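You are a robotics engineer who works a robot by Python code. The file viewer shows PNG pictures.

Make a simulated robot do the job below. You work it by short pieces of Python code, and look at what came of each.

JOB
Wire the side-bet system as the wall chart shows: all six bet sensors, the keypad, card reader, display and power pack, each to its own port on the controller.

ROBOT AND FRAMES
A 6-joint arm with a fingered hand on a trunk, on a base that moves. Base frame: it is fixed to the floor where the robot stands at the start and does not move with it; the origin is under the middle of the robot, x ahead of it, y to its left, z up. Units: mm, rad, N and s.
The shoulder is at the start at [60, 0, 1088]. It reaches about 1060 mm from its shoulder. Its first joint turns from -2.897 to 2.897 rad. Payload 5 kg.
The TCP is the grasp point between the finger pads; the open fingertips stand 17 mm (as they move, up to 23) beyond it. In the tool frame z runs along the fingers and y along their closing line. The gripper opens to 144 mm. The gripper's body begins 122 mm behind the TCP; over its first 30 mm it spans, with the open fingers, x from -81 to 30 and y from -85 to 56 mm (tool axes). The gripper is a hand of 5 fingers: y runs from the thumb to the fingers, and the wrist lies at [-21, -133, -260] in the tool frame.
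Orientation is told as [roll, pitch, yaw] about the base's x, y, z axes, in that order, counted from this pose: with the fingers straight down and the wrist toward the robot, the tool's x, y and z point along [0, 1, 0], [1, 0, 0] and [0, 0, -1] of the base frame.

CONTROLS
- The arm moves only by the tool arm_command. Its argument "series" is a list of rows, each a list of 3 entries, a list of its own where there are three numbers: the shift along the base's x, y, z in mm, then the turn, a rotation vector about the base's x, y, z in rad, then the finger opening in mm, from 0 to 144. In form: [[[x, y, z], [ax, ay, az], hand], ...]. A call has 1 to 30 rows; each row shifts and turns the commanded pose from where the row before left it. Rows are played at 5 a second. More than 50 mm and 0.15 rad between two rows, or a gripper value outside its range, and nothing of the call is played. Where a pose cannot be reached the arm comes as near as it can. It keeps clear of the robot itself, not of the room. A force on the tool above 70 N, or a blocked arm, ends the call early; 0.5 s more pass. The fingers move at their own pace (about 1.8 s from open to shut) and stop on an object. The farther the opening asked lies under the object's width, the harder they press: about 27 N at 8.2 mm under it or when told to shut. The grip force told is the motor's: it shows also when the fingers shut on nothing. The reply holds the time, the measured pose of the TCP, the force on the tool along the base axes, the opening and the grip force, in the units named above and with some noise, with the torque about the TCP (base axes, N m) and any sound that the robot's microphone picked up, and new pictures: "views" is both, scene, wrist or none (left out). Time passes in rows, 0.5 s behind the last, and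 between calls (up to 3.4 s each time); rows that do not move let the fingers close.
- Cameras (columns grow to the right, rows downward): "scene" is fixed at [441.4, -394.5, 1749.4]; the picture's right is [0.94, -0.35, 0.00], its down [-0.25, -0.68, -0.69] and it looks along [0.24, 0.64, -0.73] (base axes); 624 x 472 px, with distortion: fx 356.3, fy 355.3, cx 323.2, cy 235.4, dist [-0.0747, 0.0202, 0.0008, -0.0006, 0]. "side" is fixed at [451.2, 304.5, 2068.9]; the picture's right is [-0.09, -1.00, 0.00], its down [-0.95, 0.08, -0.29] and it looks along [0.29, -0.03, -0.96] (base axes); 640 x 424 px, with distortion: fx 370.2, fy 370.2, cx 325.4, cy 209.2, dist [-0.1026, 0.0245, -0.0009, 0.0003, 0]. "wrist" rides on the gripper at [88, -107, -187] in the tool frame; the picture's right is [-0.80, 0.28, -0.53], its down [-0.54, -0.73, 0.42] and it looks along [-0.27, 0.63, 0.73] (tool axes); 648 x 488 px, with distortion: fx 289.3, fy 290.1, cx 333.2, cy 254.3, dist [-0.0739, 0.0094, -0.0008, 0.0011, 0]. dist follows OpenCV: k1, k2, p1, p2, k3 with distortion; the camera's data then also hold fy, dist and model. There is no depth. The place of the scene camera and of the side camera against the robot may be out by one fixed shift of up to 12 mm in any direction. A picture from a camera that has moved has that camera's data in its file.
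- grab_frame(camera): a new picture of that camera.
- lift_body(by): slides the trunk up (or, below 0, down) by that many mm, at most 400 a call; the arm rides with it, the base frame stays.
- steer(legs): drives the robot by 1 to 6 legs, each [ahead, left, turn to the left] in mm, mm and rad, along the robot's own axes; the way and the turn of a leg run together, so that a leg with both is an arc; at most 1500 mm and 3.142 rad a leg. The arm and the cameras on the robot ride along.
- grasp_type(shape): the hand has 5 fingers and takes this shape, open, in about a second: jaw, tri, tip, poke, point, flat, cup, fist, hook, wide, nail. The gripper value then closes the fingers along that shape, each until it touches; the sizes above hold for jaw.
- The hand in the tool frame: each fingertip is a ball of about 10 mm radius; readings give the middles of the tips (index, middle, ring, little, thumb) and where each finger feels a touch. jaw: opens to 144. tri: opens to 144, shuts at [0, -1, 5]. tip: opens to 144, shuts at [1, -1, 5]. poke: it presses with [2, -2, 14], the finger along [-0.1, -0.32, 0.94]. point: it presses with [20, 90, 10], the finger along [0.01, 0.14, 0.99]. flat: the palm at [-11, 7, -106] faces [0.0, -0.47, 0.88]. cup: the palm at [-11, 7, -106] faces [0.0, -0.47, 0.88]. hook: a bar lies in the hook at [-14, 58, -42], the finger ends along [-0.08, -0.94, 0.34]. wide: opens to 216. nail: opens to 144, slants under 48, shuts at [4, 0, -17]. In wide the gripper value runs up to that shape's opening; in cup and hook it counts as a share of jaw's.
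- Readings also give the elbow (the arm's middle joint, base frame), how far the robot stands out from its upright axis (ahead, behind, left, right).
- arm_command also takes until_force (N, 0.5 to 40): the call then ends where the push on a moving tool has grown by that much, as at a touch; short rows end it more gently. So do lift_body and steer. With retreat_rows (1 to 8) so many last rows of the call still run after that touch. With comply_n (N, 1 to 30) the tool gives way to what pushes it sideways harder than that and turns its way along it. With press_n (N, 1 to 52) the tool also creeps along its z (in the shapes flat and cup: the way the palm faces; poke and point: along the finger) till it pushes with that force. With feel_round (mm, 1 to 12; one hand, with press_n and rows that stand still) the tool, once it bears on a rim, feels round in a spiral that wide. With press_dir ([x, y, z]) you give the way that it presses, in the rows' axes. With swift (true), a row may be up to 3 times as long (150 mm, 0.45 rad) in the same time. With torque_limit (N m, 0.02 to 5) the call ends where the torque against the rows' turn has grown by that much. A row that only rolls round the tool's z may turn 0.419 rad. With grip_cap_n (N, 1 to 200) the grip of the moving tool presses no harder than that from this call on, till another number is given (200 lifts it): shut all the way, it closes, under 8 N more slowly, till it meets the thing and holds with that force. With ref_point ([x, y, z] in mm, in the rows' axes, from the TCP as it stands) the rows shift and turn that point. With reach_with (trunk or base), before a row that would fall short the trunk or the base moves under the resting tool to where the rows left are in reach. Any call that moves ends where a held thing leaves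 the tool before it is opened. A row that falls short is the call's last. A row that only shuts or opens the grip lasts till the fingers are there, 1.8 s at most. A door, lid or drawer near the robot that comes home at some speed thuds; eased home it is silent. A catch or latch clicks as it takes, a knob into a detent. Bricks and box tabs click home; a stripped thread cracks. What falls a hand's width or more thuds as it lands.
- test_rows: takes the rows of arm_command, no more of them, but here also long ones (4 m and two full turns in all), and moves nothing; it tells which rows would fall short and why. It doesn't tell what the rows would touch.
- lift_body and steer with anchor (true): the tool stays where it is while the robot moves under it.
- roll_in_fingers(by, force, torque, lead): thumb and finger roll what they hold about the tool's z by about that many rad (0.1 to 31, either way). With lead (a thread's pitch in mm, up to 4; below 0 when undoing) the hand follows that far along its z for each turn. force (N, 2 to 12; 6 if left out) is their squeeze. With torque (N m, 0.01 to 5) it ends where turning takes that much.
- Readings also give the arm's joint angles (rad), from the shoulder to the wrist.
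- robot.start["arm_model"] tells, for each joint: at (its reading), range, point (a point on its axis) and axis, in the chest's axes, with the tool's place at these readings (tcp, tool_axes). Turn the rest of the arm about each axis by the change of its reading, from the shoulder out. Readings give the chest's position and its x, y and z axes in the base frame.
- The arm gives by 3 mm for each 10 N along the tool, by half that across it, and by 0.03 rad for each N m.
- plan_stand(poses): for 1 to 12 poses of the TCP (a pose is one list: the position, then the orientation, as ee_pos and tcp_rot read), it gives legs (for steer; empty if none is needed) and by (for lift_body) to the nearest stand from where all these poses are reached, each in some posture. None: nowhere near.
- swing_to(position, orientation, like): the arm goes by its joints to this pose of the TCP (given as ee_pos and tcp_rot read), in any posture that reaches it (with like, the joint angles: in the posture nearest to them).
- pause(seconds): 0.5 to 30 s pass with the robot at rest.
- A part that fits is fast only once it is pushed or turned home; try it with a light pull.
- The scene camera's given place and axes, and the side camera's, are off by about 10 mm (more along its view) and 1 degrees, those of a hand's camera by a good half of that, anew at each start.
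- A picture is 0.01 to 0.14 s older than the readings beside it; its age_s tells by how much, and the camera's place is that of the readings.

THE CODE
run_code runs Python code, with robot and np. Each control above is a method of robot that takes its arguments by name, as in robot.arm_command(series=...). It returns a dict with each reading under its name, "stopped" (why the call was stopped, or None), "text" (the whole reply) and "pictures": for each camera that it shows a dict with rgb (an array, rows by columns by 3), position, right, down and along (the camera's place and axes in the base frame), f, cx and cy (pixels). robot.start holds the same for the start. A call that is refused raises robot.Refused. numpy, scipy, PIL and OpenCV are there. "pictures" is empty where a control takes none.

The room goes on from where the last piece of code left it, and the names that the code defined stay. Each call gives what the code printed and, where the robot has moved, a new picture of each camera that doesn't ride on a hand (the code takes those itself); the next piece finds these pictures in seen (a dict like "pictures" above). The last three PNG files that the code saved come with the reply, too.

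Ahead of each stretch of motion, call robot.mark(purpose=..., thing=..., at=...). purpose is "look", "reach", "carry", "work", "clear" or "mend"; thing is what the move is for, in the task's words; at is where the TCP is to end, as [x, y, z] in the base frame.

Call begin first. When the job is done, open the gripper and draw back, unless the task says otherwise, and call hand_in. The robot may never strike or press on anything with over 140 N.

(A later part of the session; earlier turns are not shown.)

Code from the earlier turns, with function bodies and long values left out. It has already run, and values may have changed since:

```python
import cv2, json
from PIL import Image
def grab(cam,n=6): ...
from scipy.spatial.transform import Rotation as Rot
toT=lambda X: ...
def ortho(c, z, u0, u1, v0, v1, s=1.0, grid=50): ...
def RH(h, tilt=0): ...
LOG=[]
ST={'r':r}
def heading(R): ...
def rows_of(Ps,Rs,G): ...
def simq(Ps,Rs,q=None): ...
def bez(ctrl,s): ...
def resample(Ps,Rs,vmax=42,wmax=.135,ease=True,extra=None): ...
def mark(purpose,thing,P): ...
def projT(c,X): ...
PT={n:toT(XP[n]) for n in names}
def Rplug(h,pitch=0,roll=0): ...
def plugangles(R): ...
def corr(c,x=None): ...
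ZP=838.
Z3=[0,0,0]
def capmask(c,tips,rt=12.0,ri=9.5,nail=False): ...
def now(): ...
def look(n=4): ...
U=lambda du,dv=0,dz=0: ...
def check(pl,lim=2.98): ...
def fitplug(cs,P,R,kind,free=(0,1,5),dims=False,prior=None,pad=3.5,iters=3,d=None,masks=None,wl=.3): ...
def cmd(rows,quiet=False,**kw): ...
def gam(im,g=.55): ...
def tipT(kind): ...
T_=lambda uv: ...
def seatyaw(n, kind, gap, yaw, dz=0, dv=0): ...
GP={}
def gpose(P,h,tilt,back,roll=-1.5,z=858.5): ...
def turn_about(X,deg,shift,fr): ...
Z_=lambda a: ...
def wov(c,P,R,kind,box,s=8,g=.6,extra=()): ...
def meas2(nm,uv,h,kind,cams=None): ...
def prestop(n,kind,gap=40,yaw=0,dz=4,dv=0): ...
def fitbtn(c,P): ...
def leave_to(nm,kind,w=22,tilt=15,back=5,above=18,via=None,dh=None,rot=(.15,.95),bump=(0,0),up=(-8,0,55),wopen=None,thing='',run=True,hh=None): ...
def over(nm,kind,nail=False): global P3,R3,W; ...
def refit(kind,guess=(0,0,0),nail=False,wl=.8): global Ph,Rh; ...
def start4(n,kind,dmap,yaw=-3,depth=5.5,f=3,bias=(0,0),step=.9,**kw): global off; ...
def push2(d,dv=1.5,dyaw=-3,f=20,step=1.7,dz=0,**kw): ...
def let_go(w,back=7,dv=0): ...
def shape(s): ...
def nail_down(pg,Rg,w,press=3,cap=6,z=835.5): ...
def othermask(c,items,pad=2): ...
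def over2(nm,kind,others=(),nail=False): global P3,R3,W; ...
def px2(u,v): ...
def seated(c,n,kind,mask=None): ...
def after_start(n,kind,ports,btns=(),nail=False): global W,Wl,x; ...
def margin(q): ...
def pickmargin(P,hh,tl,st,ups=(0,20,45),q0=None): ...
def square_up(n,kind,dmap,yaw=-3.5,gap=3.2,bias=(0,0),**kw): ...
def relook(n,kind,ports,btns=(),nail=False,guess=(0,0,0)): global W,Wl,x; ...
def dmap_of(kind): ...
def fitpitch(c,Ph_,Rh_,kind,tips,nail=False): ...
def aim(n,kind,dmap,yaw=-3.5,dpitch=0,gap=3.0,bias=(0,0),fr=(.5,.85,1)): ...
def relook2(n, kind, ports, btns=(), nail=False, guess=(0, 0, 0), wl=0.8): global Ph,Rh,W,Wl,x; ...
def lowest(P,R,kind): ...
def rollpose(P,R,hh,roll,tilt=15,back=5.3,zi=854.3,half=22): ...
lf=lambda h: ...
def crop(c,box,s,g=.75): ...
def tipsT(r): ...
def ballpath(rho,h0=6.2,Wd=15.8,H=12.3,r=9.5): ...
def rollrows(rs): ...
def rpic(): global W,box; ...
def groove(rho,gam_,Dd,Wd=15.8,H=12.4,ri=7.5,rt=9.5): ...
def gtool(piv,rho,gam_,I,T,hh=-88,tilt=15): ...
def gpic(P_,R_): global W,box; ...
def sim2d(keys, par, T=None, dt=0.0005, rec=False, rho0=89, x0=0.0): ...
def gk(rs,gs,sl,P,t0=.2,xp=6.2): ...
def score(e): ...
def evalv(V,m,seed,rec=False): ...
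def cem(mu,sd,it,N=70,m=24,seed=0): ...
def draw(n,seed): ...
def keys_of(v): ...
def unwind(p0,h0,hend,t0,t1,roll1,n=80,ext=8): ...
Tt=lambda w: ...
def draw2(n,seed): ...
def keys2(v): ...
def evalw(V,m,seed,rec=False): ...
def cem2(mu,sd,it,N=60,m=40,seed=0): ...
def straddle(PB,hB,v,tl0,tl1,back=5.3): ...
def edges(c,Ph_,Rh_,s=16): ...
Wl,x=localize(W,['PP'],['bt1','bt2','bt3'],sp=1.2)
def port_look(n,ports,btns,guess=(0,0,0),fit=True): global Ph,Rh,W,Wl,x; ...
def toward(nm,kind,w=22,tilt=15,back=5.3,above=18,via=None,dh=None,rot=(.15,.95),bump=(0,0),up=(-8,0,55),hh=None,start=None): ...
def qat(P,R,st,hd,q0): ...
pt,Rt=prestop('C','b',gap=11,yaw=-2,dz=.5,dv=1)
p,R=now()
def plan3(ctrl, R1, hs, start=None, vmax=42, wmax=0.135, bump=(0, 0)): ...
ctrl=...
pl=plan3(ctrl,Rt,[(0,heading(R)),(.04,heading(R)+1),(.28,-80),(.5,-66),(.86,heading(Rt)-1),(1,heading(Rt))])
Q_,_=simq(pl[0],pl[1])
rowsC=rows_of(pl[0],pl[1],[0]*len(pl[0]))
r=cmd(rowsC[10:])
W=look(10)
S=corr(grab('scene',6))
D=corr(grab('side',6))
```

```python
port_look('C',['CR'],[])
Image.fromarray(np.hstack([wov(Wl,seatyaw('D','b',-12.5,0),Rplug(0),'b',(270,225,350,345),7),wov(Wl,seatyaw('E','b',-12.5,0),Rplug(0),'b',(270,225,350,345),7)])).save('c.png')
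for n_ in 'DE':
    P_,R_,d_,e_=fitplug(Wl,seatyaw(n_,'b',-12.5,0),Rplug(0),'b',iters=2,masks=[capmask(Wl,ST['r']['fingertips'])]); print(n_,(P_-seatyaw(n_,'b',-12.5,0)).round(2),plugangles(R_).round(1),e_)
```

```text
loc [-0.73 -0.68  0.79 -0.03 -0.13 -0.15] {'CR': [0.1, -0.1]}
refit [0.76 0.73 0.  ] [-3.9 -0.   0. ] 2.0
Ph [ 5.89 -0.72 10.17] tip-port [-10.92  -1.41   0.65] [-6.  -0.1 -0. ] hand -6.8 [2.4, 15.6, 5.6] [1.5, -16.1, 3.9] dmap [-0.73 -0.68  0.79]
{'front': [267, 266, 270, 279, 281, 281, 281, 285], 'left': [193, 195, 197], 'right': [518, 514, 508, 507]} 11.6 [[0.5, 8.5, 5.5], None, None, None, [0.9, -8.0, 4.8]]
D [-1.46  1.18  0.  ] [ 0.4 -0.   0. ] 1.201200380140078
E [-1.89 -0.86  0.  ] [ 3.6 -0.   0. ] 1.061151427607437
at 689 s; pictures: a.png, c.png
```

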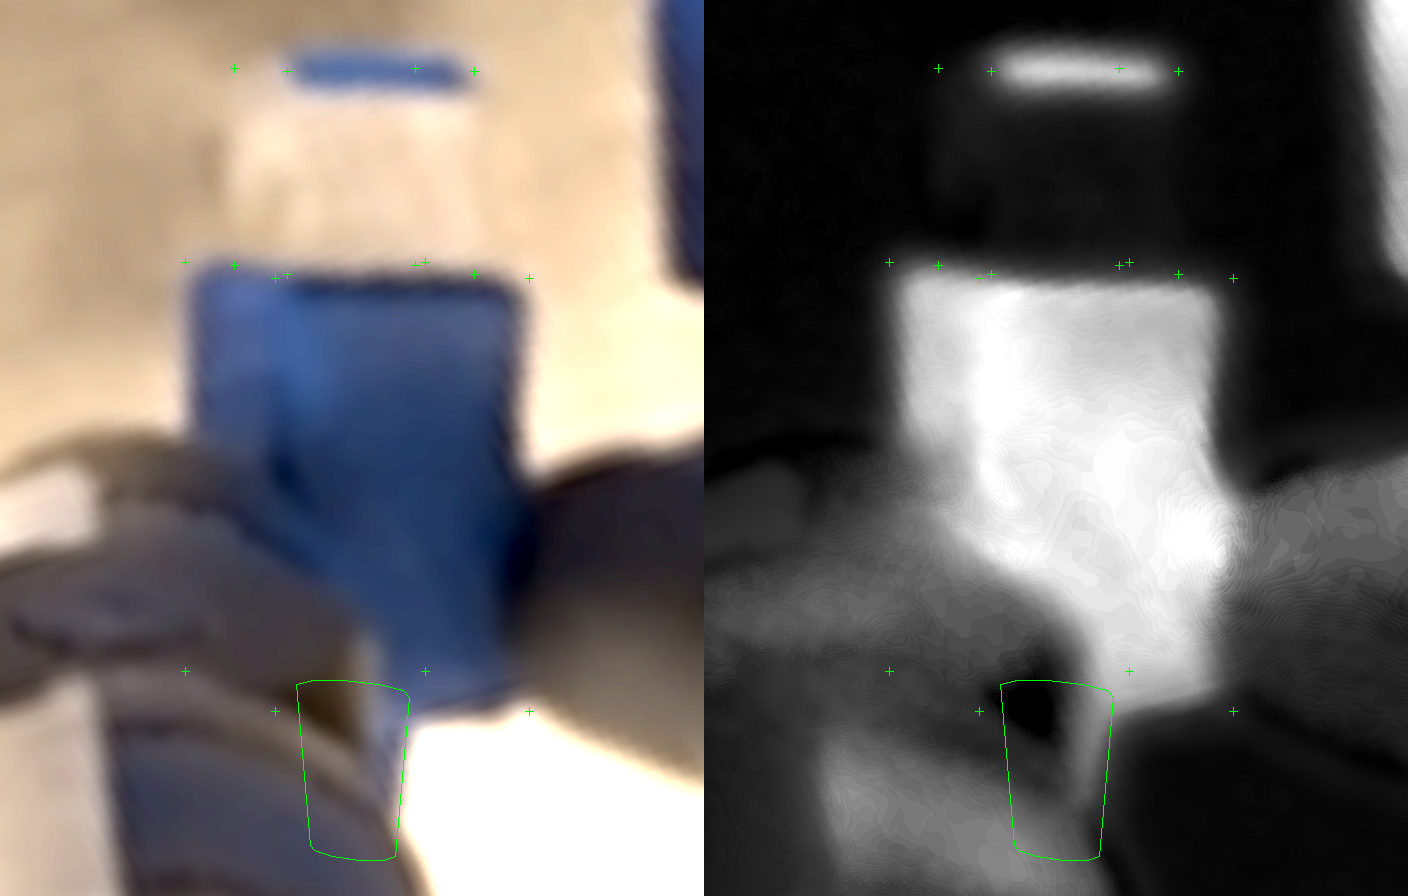

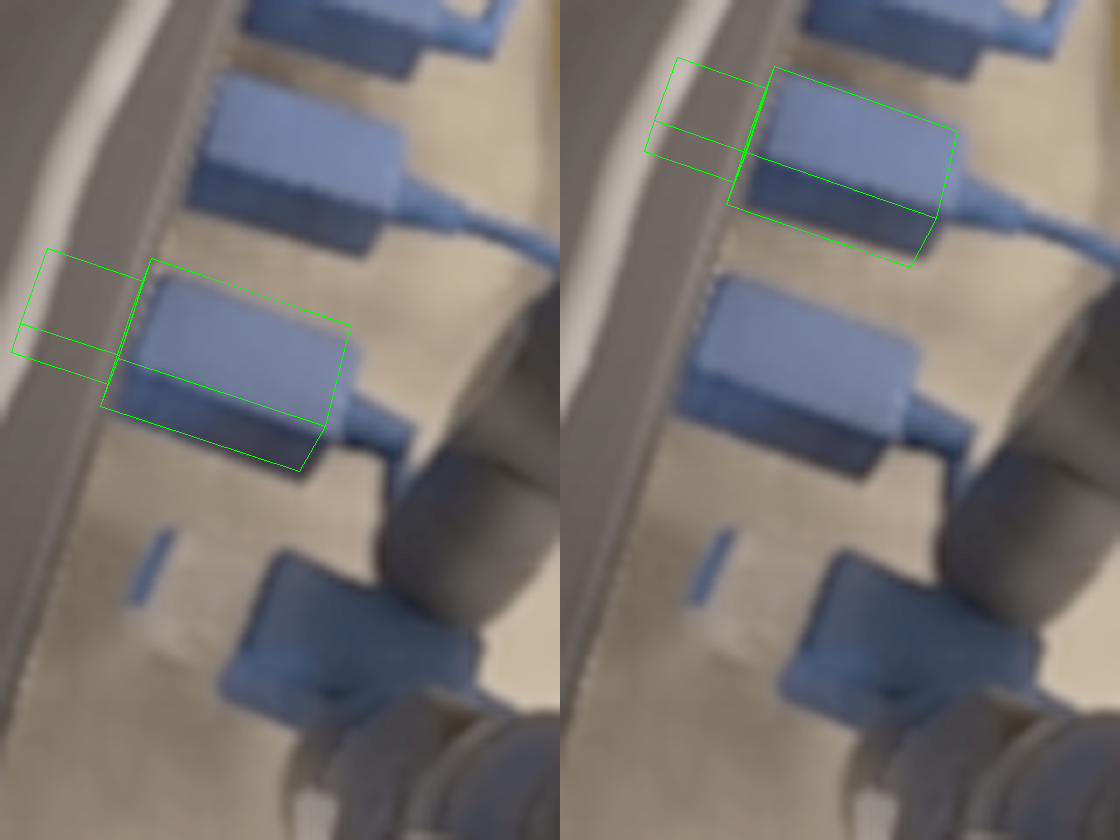

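```python
print({k:PT[k].round(2) for k in ['DC','U1','A','B','C','D','E','F','U2','TV']})
mark('carry','blue lead plug to port C',now()[0]+[8,0,0])
r=cmd(aim('C','b',dmap_of('b'),yaw=-3.5,gap=3.5,bias=(.4,0)))
port_look('C',['CR'],[],fit=False); print(r['fingertips'][0],r['fingertips'][4])
for n_ in 'DE':
    P_,R_,d_,e_=fitplug(Wl,seatyaw(n_,'b',-12.5,0),Rplug(0),'b',iters=2,masks=[capmask(Wl,ST['r']['fingertips'])]); print(n_,(P_-seatyaw(n_,'b',-12.5,0)).round(2),plugangles(R_).round(1),e_)
```

```text
{'DC': array([871.78, 187.97, 878.42]), 'U1': array([871.72, 155.02, 878.43]), 'A': array([871.65, 122.08, 878.43]), 'B': array([871.59,  89.14, 878.43]), 'C': array([871.53,  56.2 , 878.44]), 'D': array([871.46,  23.25, 878.44]), 'E': array([871.4 ,  -9.69, 878.44]), 'F': array([871.34, -42.63, 878.45]), 'U2': array([871.28, -75.57, 878.45]), 'TV': array([ 871.21, -108.52,  878.45])}
   move tip [ 7.42  1.91 -0.65] turn [0.  0.  2.4]
t 690.9 stop None | tcp [834.85  59.39 885.86] h -4.37 z-axis [14.59 -1.97] | [0.2, 0.0, -0.3] [-0.01, 0.03, -0.01] 10.0 12.3 q [ 0.43  0.25  1.57 -0.96  1.11  1.3 ]
    ['touch: [[1.3, 7.9, 5.3], -, -, -, [0.6, -8.0, 5.3]]', "joints allow a turn about the tool's z of: [1.396, -0.698]"]
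loc [-0.77 -0.4   0.31 -0.01 -0.09 -0.12] {'CR': [0.1, -0.0]}
tip-port [-3.47  1.2  -1.03] [-3.5  0.1  0.1] [-0.77 -0.4   0.31]
{'front': [266, 265, 268, 278, 278, 279, 281, 286], 'left': [191, 188, 190], 'right': [518, 516, 512, 509]} 12.3 [[1.3, 7.9, 5.3], None, None, None, [0.6, -8.0, 5.3]]
[1.2, 15.8, 6.5] [1.5, -17.0, 3.3]
D [-1.61  0.34  0.  ] [ 2.4 -0.   0. ] 1.2622799398051323
E [-1.51 -1.35  0.  ] [ 3.1 -0.   0. ] 1.0465164103147755
at 694 s; pictures: scene, side, a.png
```

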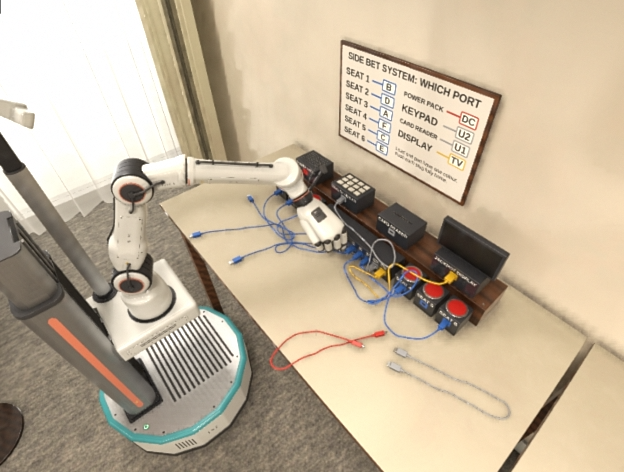

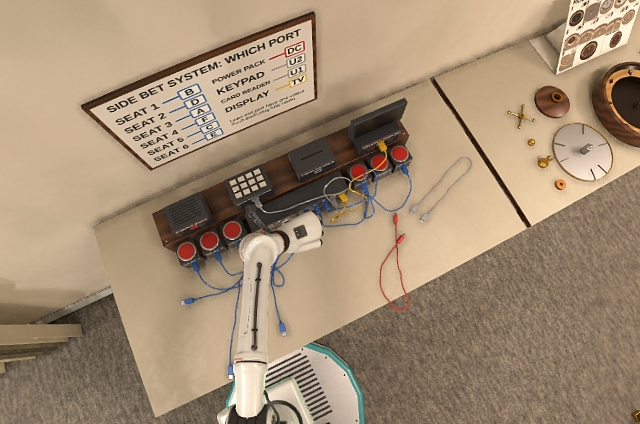

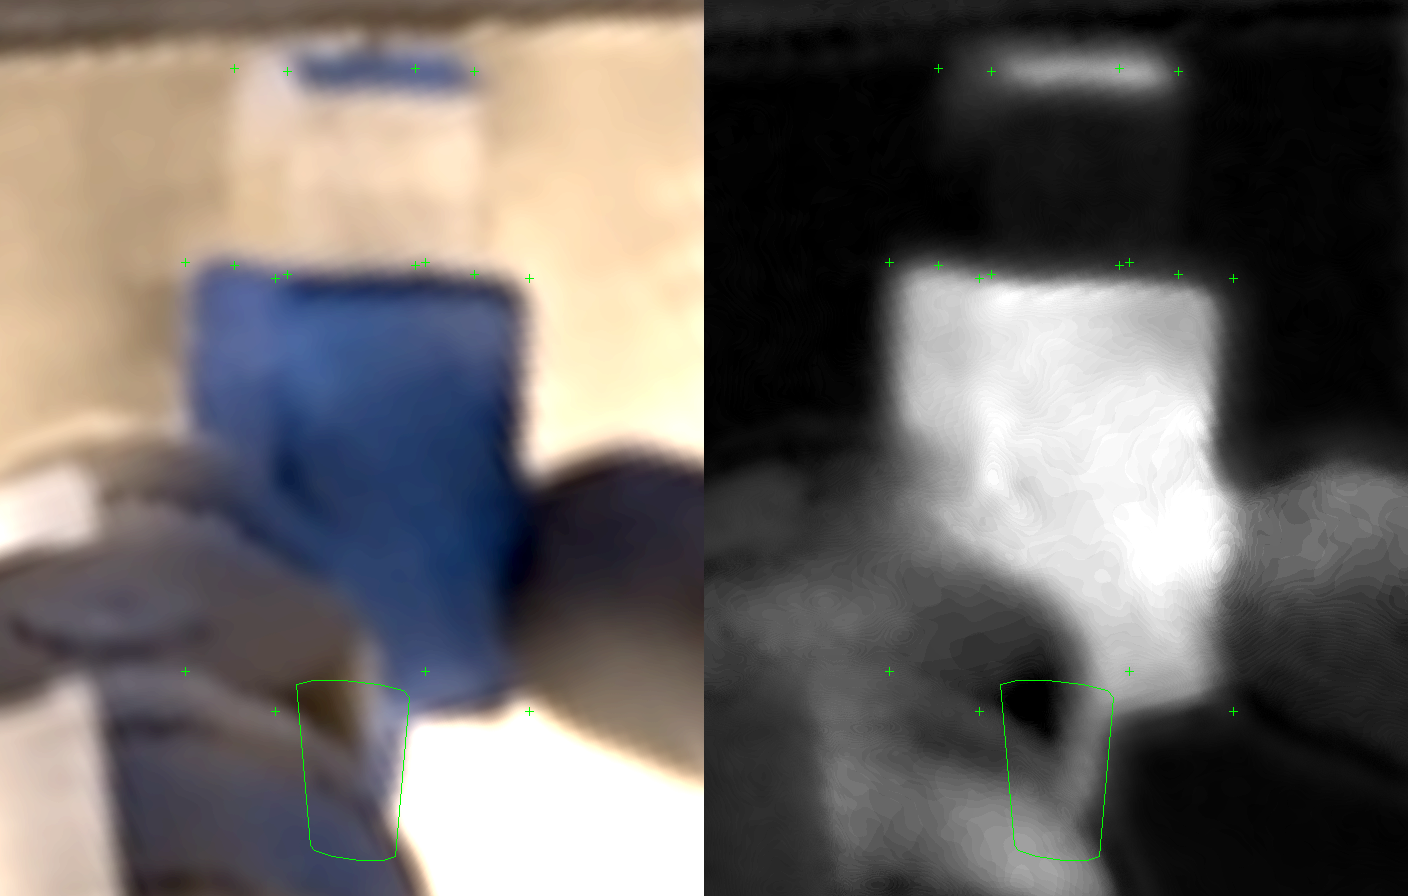

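```python
dm=dmap_of('b')+[0,-.2,.2]
mark('work','blue lead plug into port C',now()[0]+[10,0,0])
r=start4('C','b',dm,yaw=-3.5,depth=6,bias=(0,-.3),grip_cap_n=14)
after_start('C','b',['CR'],[]); print(r['touch'])
```

```text
tip-port [-3.5  1.  -0.8] yaw -3.5 first step [ 0.47 -0.91  0.53]
t 695.9 stop stopped in row 9: the force on the tool changed by as much as was asked; the commanded pose now lies on the row's line, as far along as the tool got | tcp [838.7   58.75 886.53] h -4.36 z-axis [14.61 -1.95] | [-0.2, -0.1, 0.0] [-0.01, 0.03, -0.04] 10.3 8.9 q [ 0.43  0.26  1.55 -0.97  1.12  1.29]
    ['touch: [[2.1, 9.1, 5.6], -, -, -, [0.6, -8.4, 5.2]]', "joints allow a turn about the tool's z of: [1.222, -0.698]", "stopped in row 9: the force on the tool changed by as much as was asked; the commanded pose now lies on the row's line, as far along as the tool got"]
   rows 12 force [-0.2 -0.   0. ] tip-port [0.3 0.7 0.4] [1.2, 15.8, 6.5] [1.5, -17.0, 3.3]
loc [-0.4  -0.52  0.74 -0.04 -0.1  -0.1 ] {'CR': [0.4, -0.4]}
[[2.1, 9.1, 5.6], None, None, None, [0.6, -8.4, 5.2]]
at 696 s; pictures: scene, side, c.png
```

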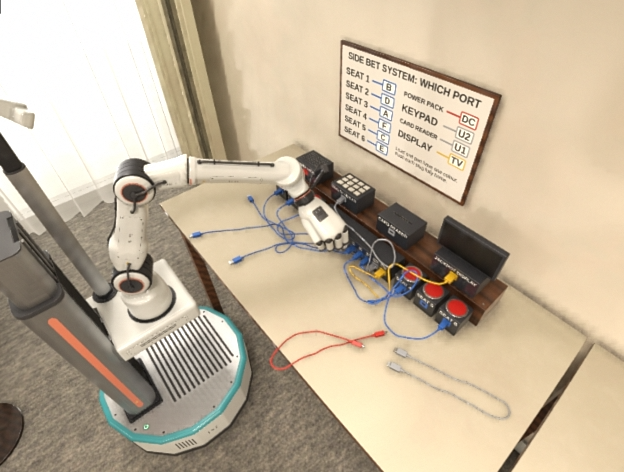

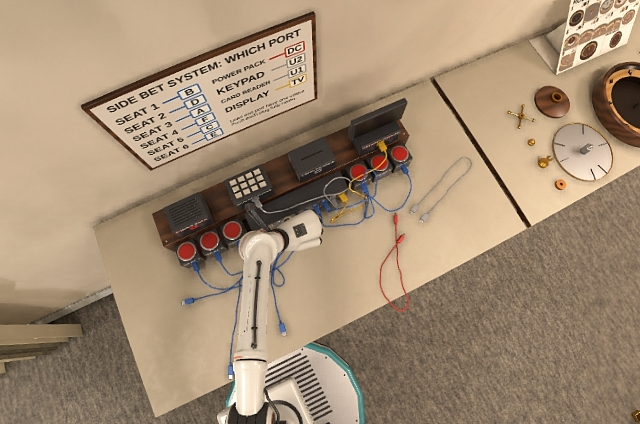

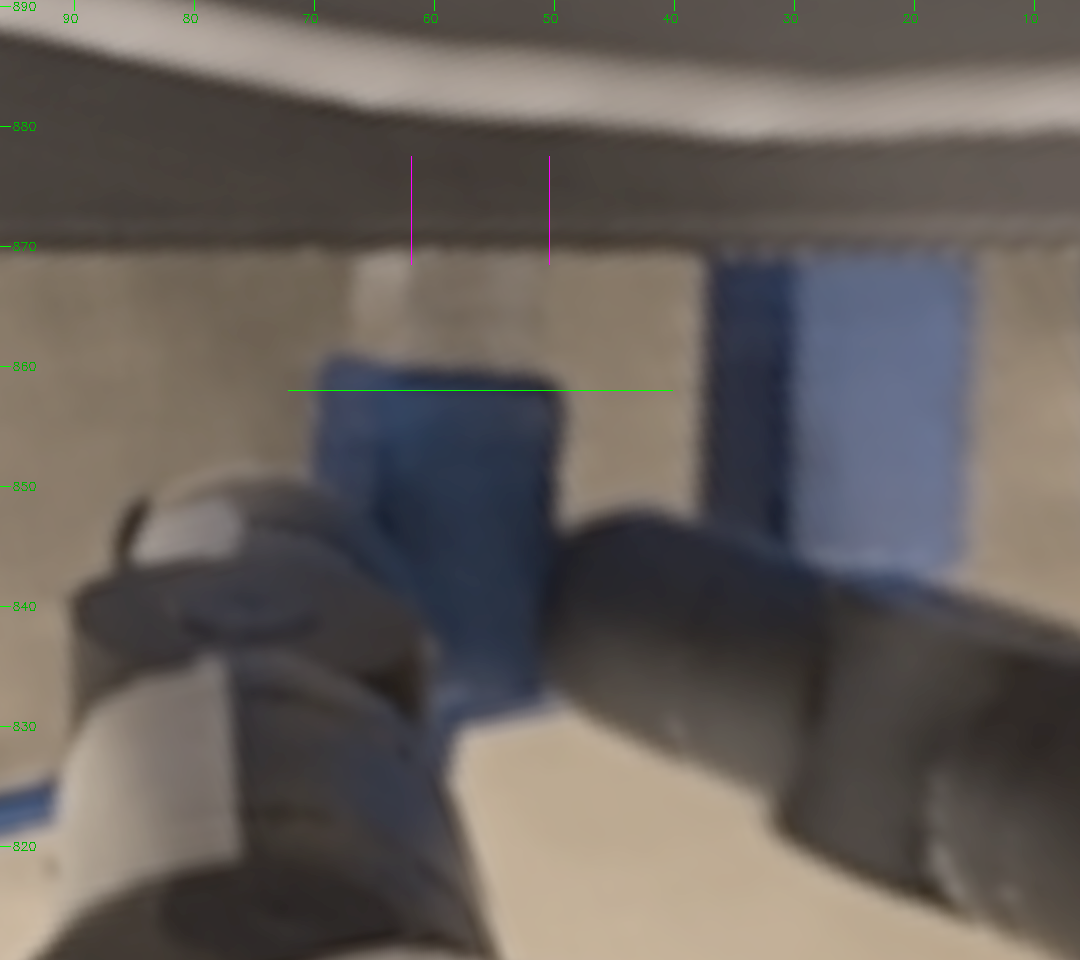

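```python
for i,(rows,kw,r_) in enumerate(LOG):
    p_=toT(r_['ee_pos'])
    if p_[0]>820 and abs(p_[2]-886)<6 and -25<p_[1]<75 and r_.get('shape')=='tip':
        print(i,r_['time'],len(rows),{k:v for k,v in kw.items()},(r_['stopped'] or '')[:18],p_.round(1),np.round(r_['tcp_rot'],3),toT(r_['wrist_force']).round(1),r_['grip_force'],r_.get('touch') and (r_['touch'][0],r_['touch'][4]),'snap' in r_['text'])
Image.fromarray(crop(W,(265,235,385,365),8,.7)).save('a.png')
S=corr(grab('scene',10)); m=projT(S,PT['C']); Image.fromarray(crop(S,(int(m[0])-25,int(m[1])-25,int(m[0])+25,int(m[1])+25),16,.6)).save('b.png')
```

```text
167 421.3 6 {}  [832.3  -8.5 884.4] [ 0.26 -0.02 -1.21] [-0.8  0.9  1.4] 12.3 ([1.4, 8.0, 5.3], [-0.1, -8.5, 4.3]) False
168 424.2 12 {'until_force': 3} stopped in row 12: [841.7 -10.1 886.9] [ 0.26 -0.02 -1.28] [-1.6 -1.6  0.1] 22.1 ([3.6, 9.0, 5.8], [0.8, -7.3, 4.5]) False
169 426.8 11 {'until_force': 20}  [856.1  -7.9 886.4] [ 0.25 -0.01 -1.33] [-13.5  -3.    3.5] 26.9 ([0.3, 10.2, 6.0], [-1.5, -6.1, 4.2]) True
170 428.0 3 {'grip_cap_n': 200}  [852.6  -6.6 886.7] [ 0.26 -0.01 -1.32] [ 0.5  1.1 -0.4] 0.1 ([2.4, 21.6, 6.3], None) False
185 460.4 5 {}  [830.4  25.1 886.4] [ 0.26 -0.01 -1.21] [-0.1  0.  -0.2] 12.3 ([1.7, 6.5, 4.9], [1.5, -9.0, 3.0]) False
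186 462.8 12 {'until_force': 3} stopped in row 10: [838.5  24.7 885.6] [ 0.27 -0.01 -1.24] [-2.3  0.  -0.3] 16.1 ([0.7, 7.1, 5.0], [0.1, -9.4, 4.0]) False
187 464.6 3 {}  [835.3  23.2 886.4] [ 0.26 -0.02 -1.29] [ 0.2  0.5 -0.8] 11.8 ([1.1, 6.2, 4.8], [-0.4, -8.3, 4.1]) False
188 467.4 12 {'until_force': 3} stopped in row 12: [840.4  24.1 886.6] [ 0.26 -0.02 -1.35] [-2.3  0.4  0.2] 19.0 ([0.3, 6.7, 4.8], [0.9, -8.4, 4.1]) False
189 469.7 10 {'until_force': 20}  [852.   24.1 885.5] [ 0.26 -0.01 -1.38] [-13.3  -1.8   2. ] 26.8 ([1.0, 7.9, 4.6], [-1.2, -8.4, 3.8]) True
190 470.8 3 {'grip_cap_n': 200}  [851.5  25.3 885.6] [ 0.26 -0.01 -1.38] [0.1 1.  1. ] 0.1 ([0.3, 19.3, 4.7], None) False
283 686.1 10 {}  [827.9  58.6 886.6] [ 0.26 -0.01 -1.33] [ 0.2 -0.4 -0.1] 11.6 ([0.5, 8.5, 5.5], [0.9, -8.0, 4.8]) False
284 690.9 3 {}  [835.7  59.5 885. ] [ 0.26 -0.01 -1.28] [ 0.2 -0.1 -0.3] 12.3 ([1.3, 7.9, 5.3], [0.6, -8.0, 5.3]) False
285 695.9 12 {'until_force': 3, 'grip_cap_n': 14} stopped in row 9:  [839.2  59.2 886.6] [ 0.26 -0.01 -1.28] [-0.2 -0.   0. ] 8.9 ([2.1, 9.1, 5.6], [0.6, -8.4, 5.2]) False
at 696 s; pictures: a.png, b.png
```

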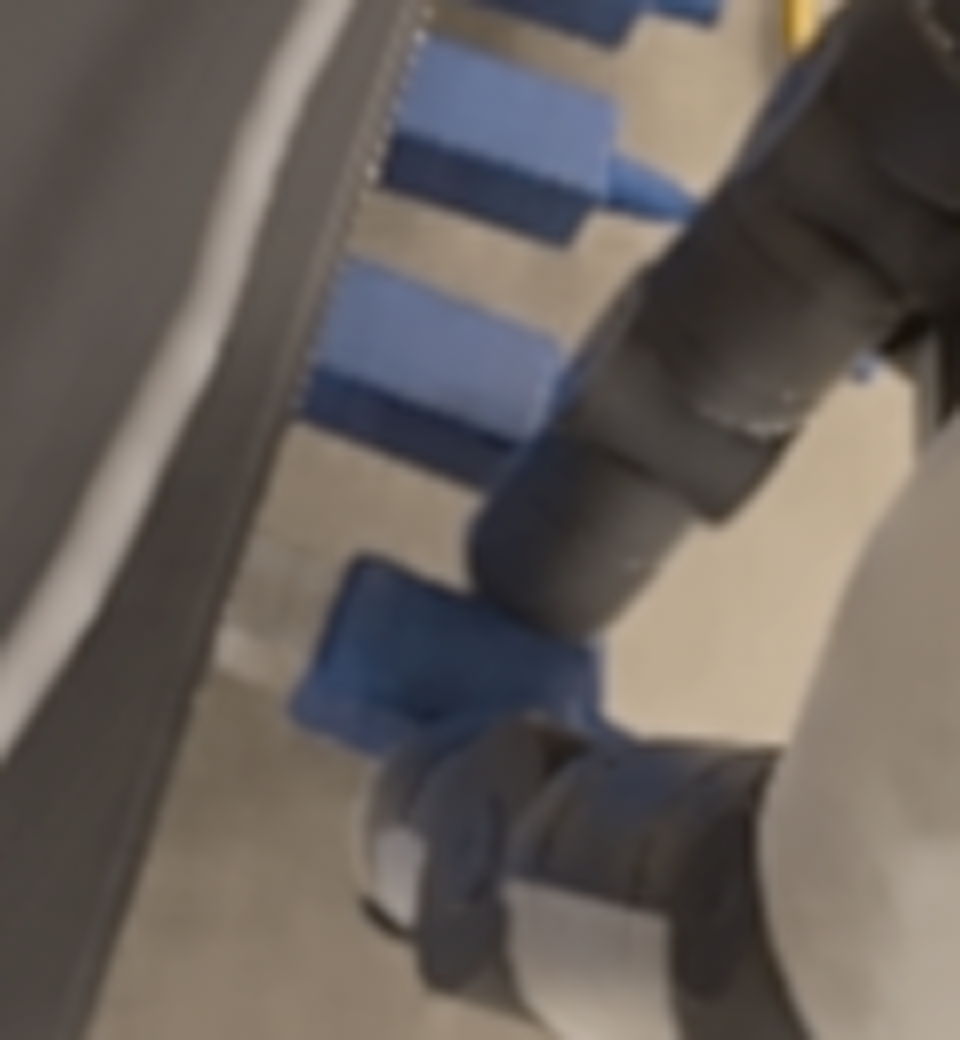

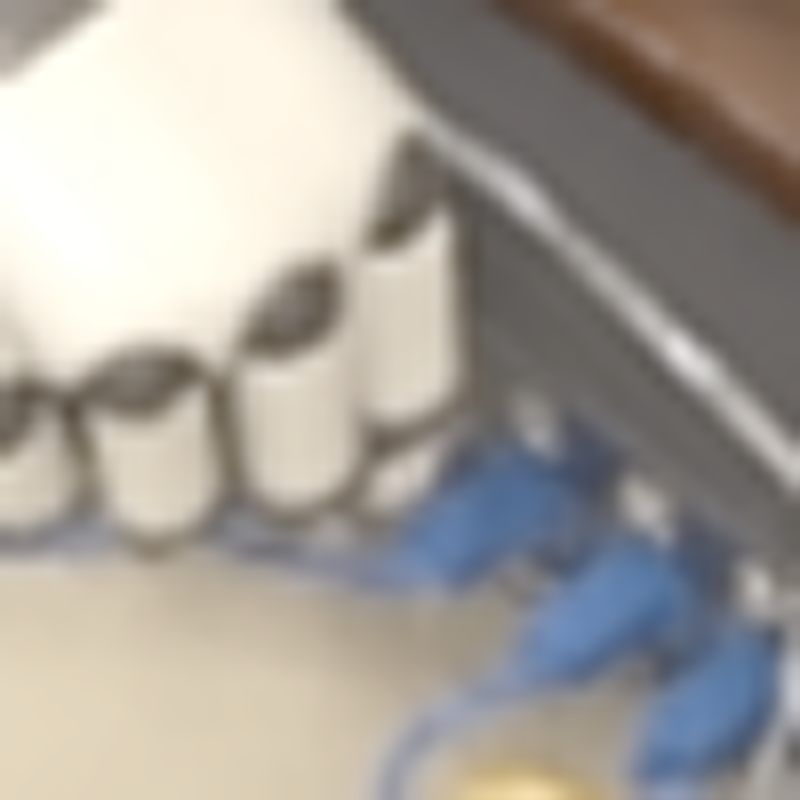

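```python
mark('mend','blue lead plug into port C',now()[0]+[5,-1,-1])
rows=[[U(-1.5,-.3,-.3),Z3,0],[U(-.3,-.6,-.5),Z3,0]]+[[U(.85,-.025,0),Z3,0]]*9
r=cmd(rows,until_force=3,grip_cap_n=16); print(toT(r['wrist_force']).round(1),toT(r['ee_pos']).round(1),(tipT('b')+dm-PT['C']).round(1))
after_start('C','b',['CR'],[]); print(r['touch'])
```

```text
t 697.9 stop stopped in row 7: the force on the tool changed by as much as was asked; the commanded pose now lies on the row's line, as far along as the tool got | tcp [837.95  57.93 886.05] h -4.38 z-axis [14.62 -1.94] | [-3.0, -0.7, -0.4] [-0.01, 0.03, -0.06] 9.1 12.6 q [ 0.43  0.26  1.55 -0.97  1.12  1.29]
    ['touch: [[1.6, 11.5, 5.9], -, -, -, [1.2, -9.3, 5.5]]', "joints allow a turn about the tool's z of: [1.222, -0.698]", "stopped in row 7: the force on the tool changed by as much as was asked; the commanded pose now lies on the row's line, as far along as the tool got"]
[-3.1  0.4 -0.4] [837.8  58.1 886.4] [-0.9 -0.3  0.1]
loc [ 0.01 -0.41  0.82 -0.05 -0.08 -0.04] {'CR': [0.0, -0.1]}
[[1.6, 11.5, 5.9], None, None, None, [1.2, -9.3, 5.5]]
at 698 s; pictures: scene, side, c.png
```

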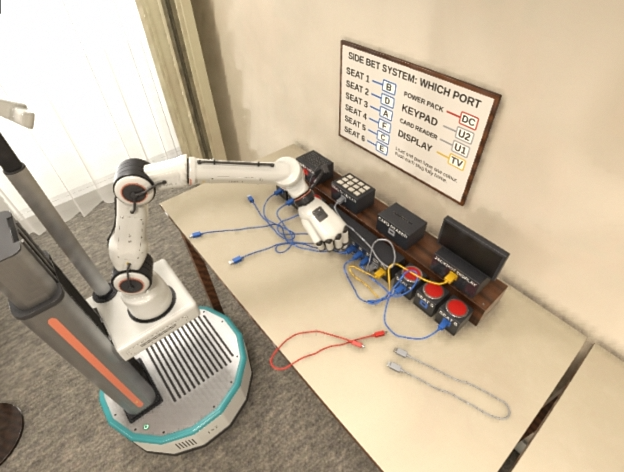

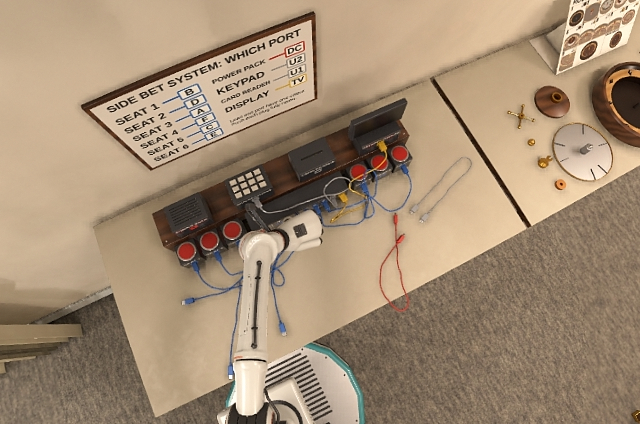

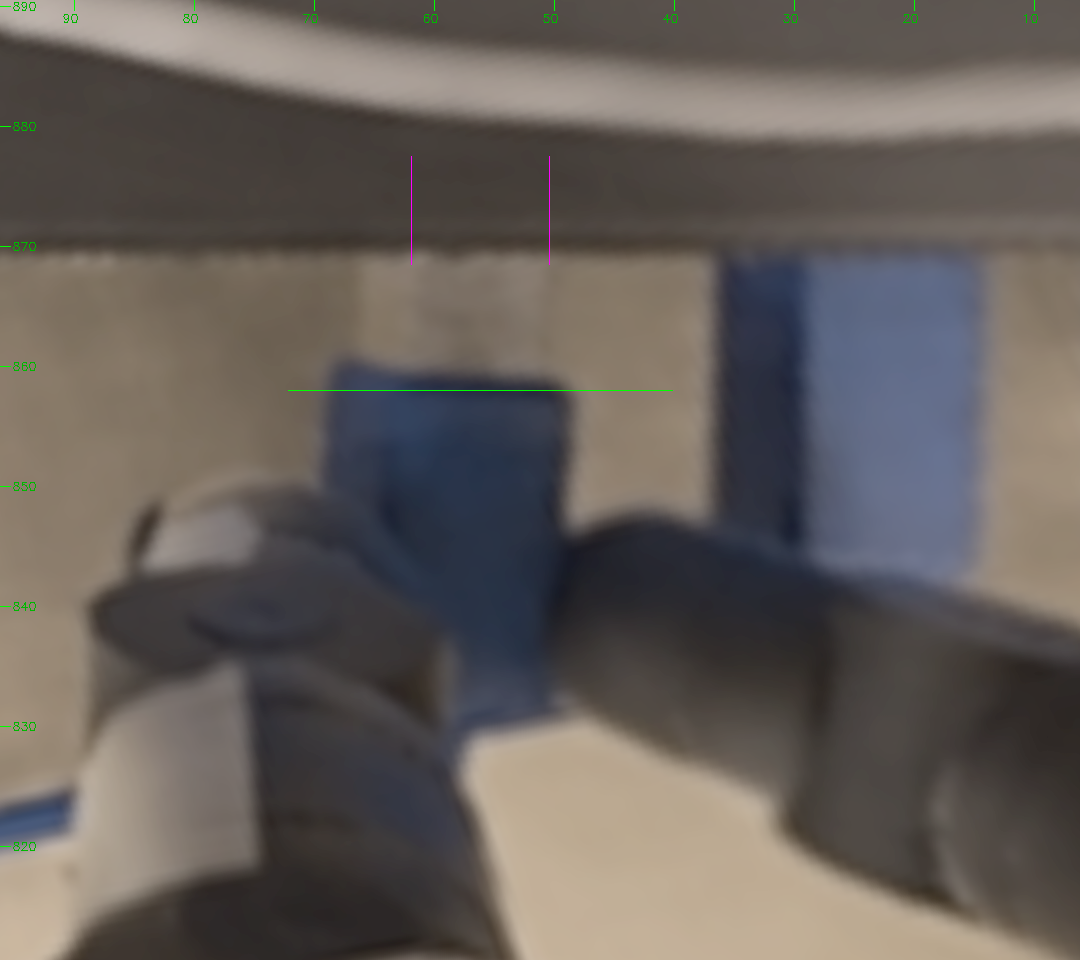

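```python
Tk=tipT('b'); Ps,Rs=turn_about(Tk,-3.2,np.array([-1.2,.55,.45]),[.5,1]); Ps[1,0]-=.6
rows=rows_of(Ps,Rs,[0]*3)+[[U(.85,0,0),Z3,0]]*9; print(Ps.round(2))
mark('mend','blue lead plug into port C',Ps[-1]+[6,0,0])
r=cmd(rows,until_force=5,grip_cap_n=16); print(toT(r['wrist_force']).round(1),toT(r['ee_pos']).round(1),(tipT('b')+dm-PT['C']).round(1))
after_start('C','b',['CR'],[]); print(r['touch'])
```

```text
[[837.95  57.93 886.05]
 [836.8   59.14 886.28]
 [836.88  60.34 886.5 ]]
t 700.4 stop None | tcp [845.25  59.81 886.4 ] h -7.54 z-axis [14.49 -2.72] | [-4.3, -1.0, 1.8] [-0.01, 0.0, -0.02] 11.2 16.1 q [ 0.41  0.29  1.51 -1.    1.18  1.33]
    ['touch: [[0.9, 7.9, 5.5], -, -, -, [-0.2, -7.2, 4.2]]', "joints allow a turn about the tool's z of: [1.222, -0.873]"]
[-4.4  0.6  1.8] [845.9  58.3 886.4] [ 6.4 -1.1  0.7]
loc [-0.26 -0.06  0.    0.   -0.02 -0.04] {'CR': [0.1, 0.0]}
[[0.9, 7.9, 5.5], None, None, None, [-0.2, -7.2, 4.2]]
at 700 s; pictures: scene, side, c.png
```

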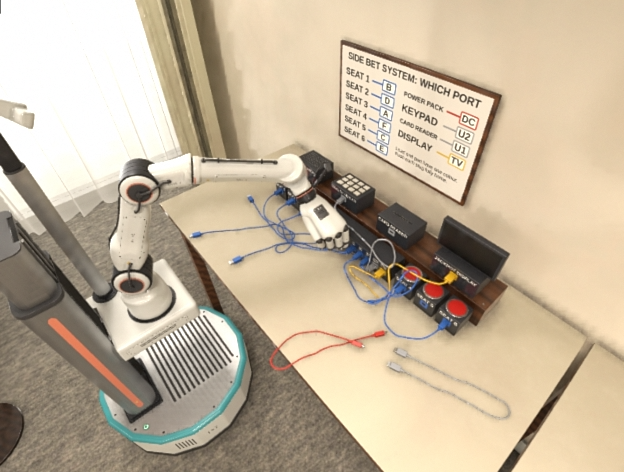

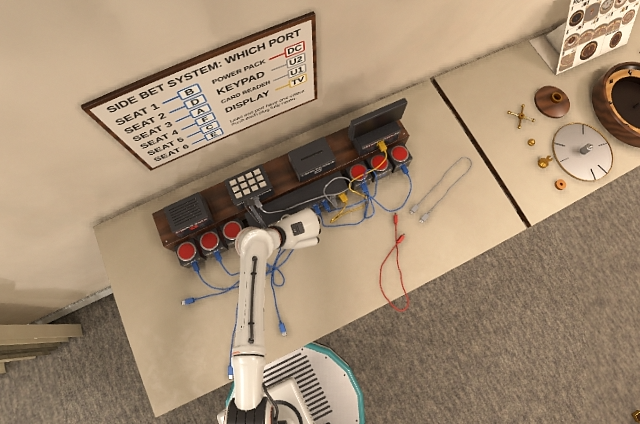

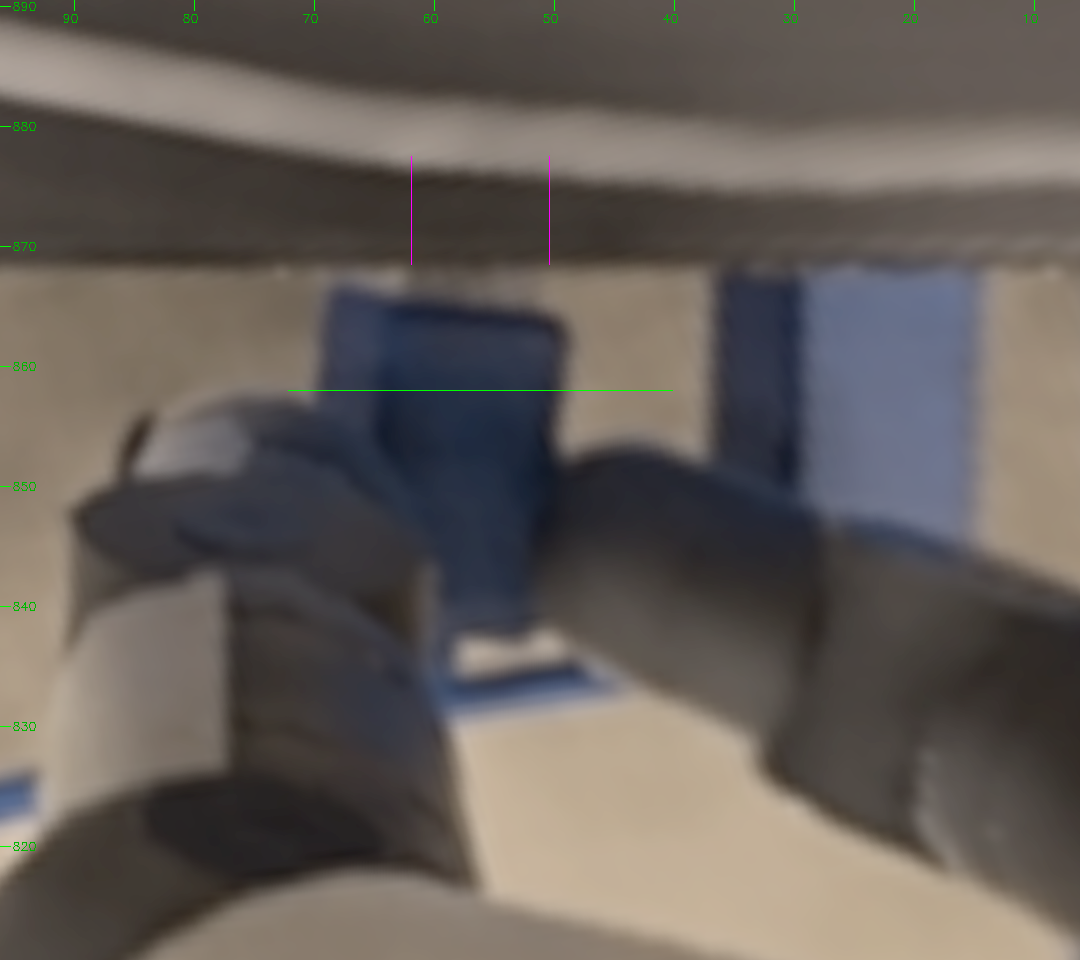

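```python
mark('work','blue lead plug into port C',now()[0]+[9,-1,0])
r=push2(11,dv=-.9,dyaw=.5,dz=0,grip_cap_n=22,step=1.6)
after_start('C','b',['CR'],[])
```

```text
t 702.2 stop None | tcp [855.84  58.64 886.41] h -7.05 z-axis [14.49 -2.6 ] | [-14.7, -5.7, 2.2] [-0.08, 0.04, -0.07] 10.4 22.0 q [ 0.41  0.32  1.47 -1.    1.2   1.31]
    ['touch: [[1.9, 8.6, 5.1], -, -, -, [-0.2, -7.1, 3.6]]', "joints allow a turn about the tool's z of: [1.047, -0.873]", 'heard: snap']
   force [-15.8  -0.    2.2] [2.7, 14.9, 6.4] [-0.6, -15.2, 4.0] SNAP
loc [-0.86  0.07 -0.4   0.04 -0.02 -0.08] {'CR': [0.3, 0.3]}
at 702 s; pictures: scene, side, c.png
```

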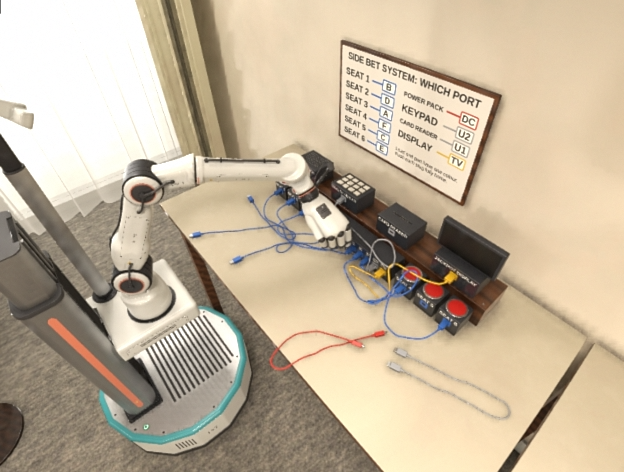

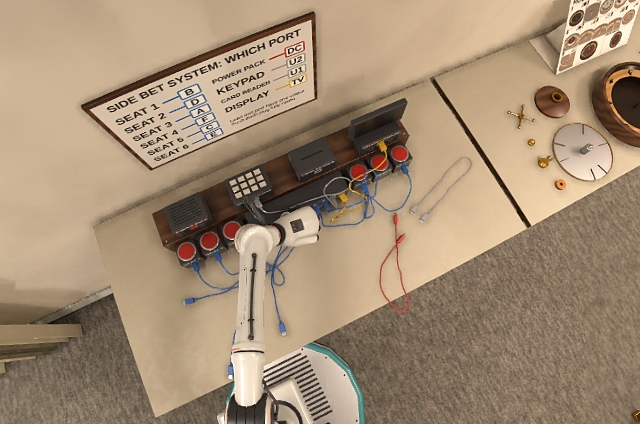

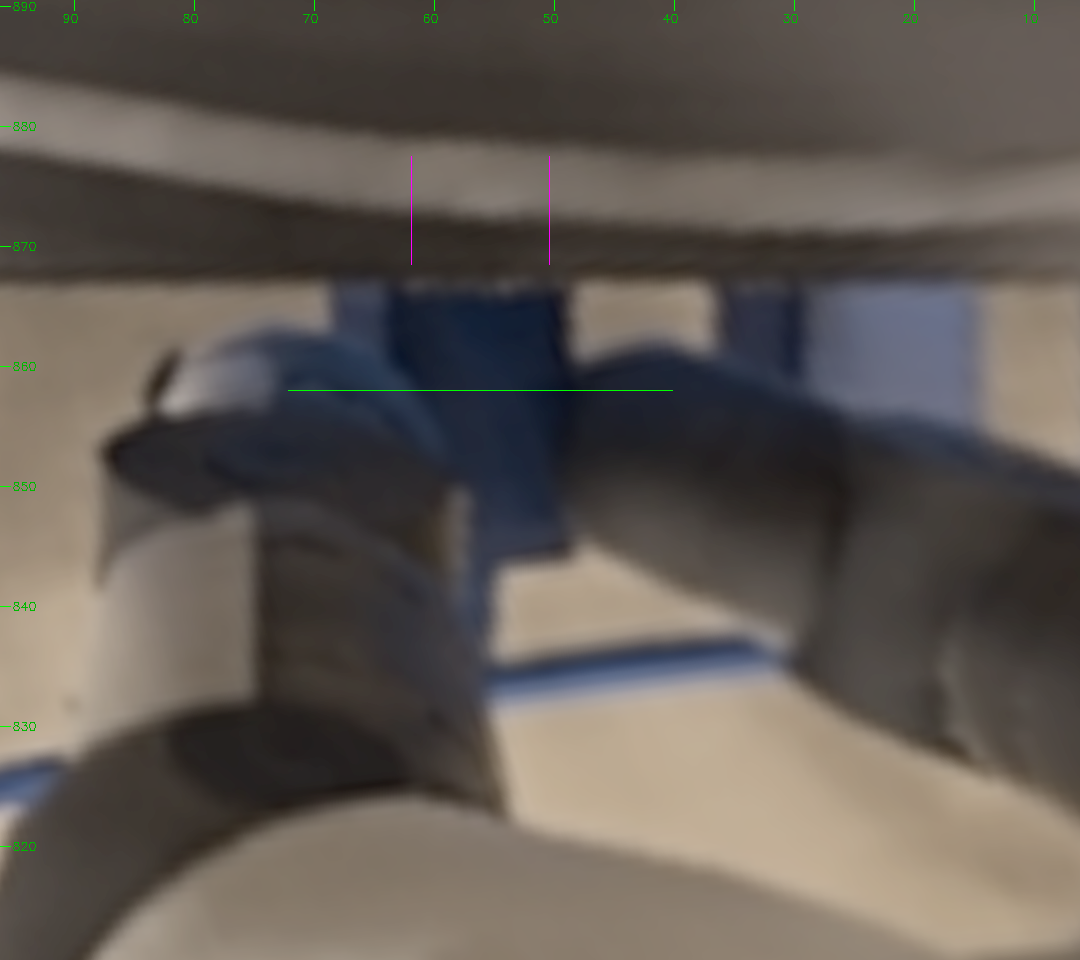

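```python
S=corr(grab('scene',8)); D=corr(grab('side',8))
im=[meas2('b1b',[517,455],162,'b',[S])]; Image.fromarray(np.hstack(im)).save('a.png')
P,Rp=GP['b1b']; hP=plugangles(Rp)[0]
pg,Rg=gpose(P,hP,15,5.3,-1,858.8)
for st_ in ([215,427,860],[215,427,957],[215,282,860],[215,282,910],[215,282,957],[215,200,957],[215,120,957]):
    print(st_,'pick',*[np.round(x,2) for x in qat(pg,Rg,st_,0,[0,0,2.2,.1,1.7,-2.2])],'| S5',*[np.round(x,2) for x in qat(PT['S5']+[-15,0,8],RH(-5,15),st_,0,[.7,.6,1.2,-.8,.9,1.1])])
Image.fromarray(np.vstack([gam(ortho(c,ZP+5,470,1000,-400,640,1.2),.8) for c in (S,D)])).save('b.png')
```

```text
b1b [516.3 450.  850.3] [147.6  -0.    0. ] 0.99
[215, 427, 860] pick [ 0.52 -0.44  2.34  0.11  1.8  -2.14] 0.0 | S5 [ 0.83  1.21  0.03 -0.74  1.52  0.47] 30.86
[215, 427, 957] pick [ 0.52 -0.31  2.5   0.27  1.51 -2.2 ] 0.04 | S5 [ 0.83  1.26  0.16 -0.71  1.32  0.6 ] 4.72
[215, 282, 860] pick [-0.01 -0.56  2.42  0.34  1.41 -1.56] 0.0 | S5 [ 0.68  0.63  1.02 -0.79  1.14  0.92] 0.0
[215, 282, 910] pick [-0.01 -0.52  2.52  0.43  1.28 -1.62] 0.0 | S5 [ 0.68  0.63  1.13 -0.8   1.01  1.03] 0.0
[215, 282, 957] pick [-0.01 -0.44  2.57  0.54  1.16 -1.71] 17.12 | S5 [ 0.68  0.66  1.21 -0.81  0.91  1.13] 0.01
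[215, 200, 957] pick [-0.33 -0.39  2.56  0.66  0.9  -1.43] 0.0 | S5 [ 0.58  0.51  1.44 -0.91  0.9   1.32] 0.0
[215, 120, 957] pick [-0.58 -0.28  2.47  0.73  0.68 -1.19] 0.03 | S5 [ 0.46  0.4   1.6  -0.99  0.94  1.48] 0.0
at 702 s; pictures: a.png, b.png
```

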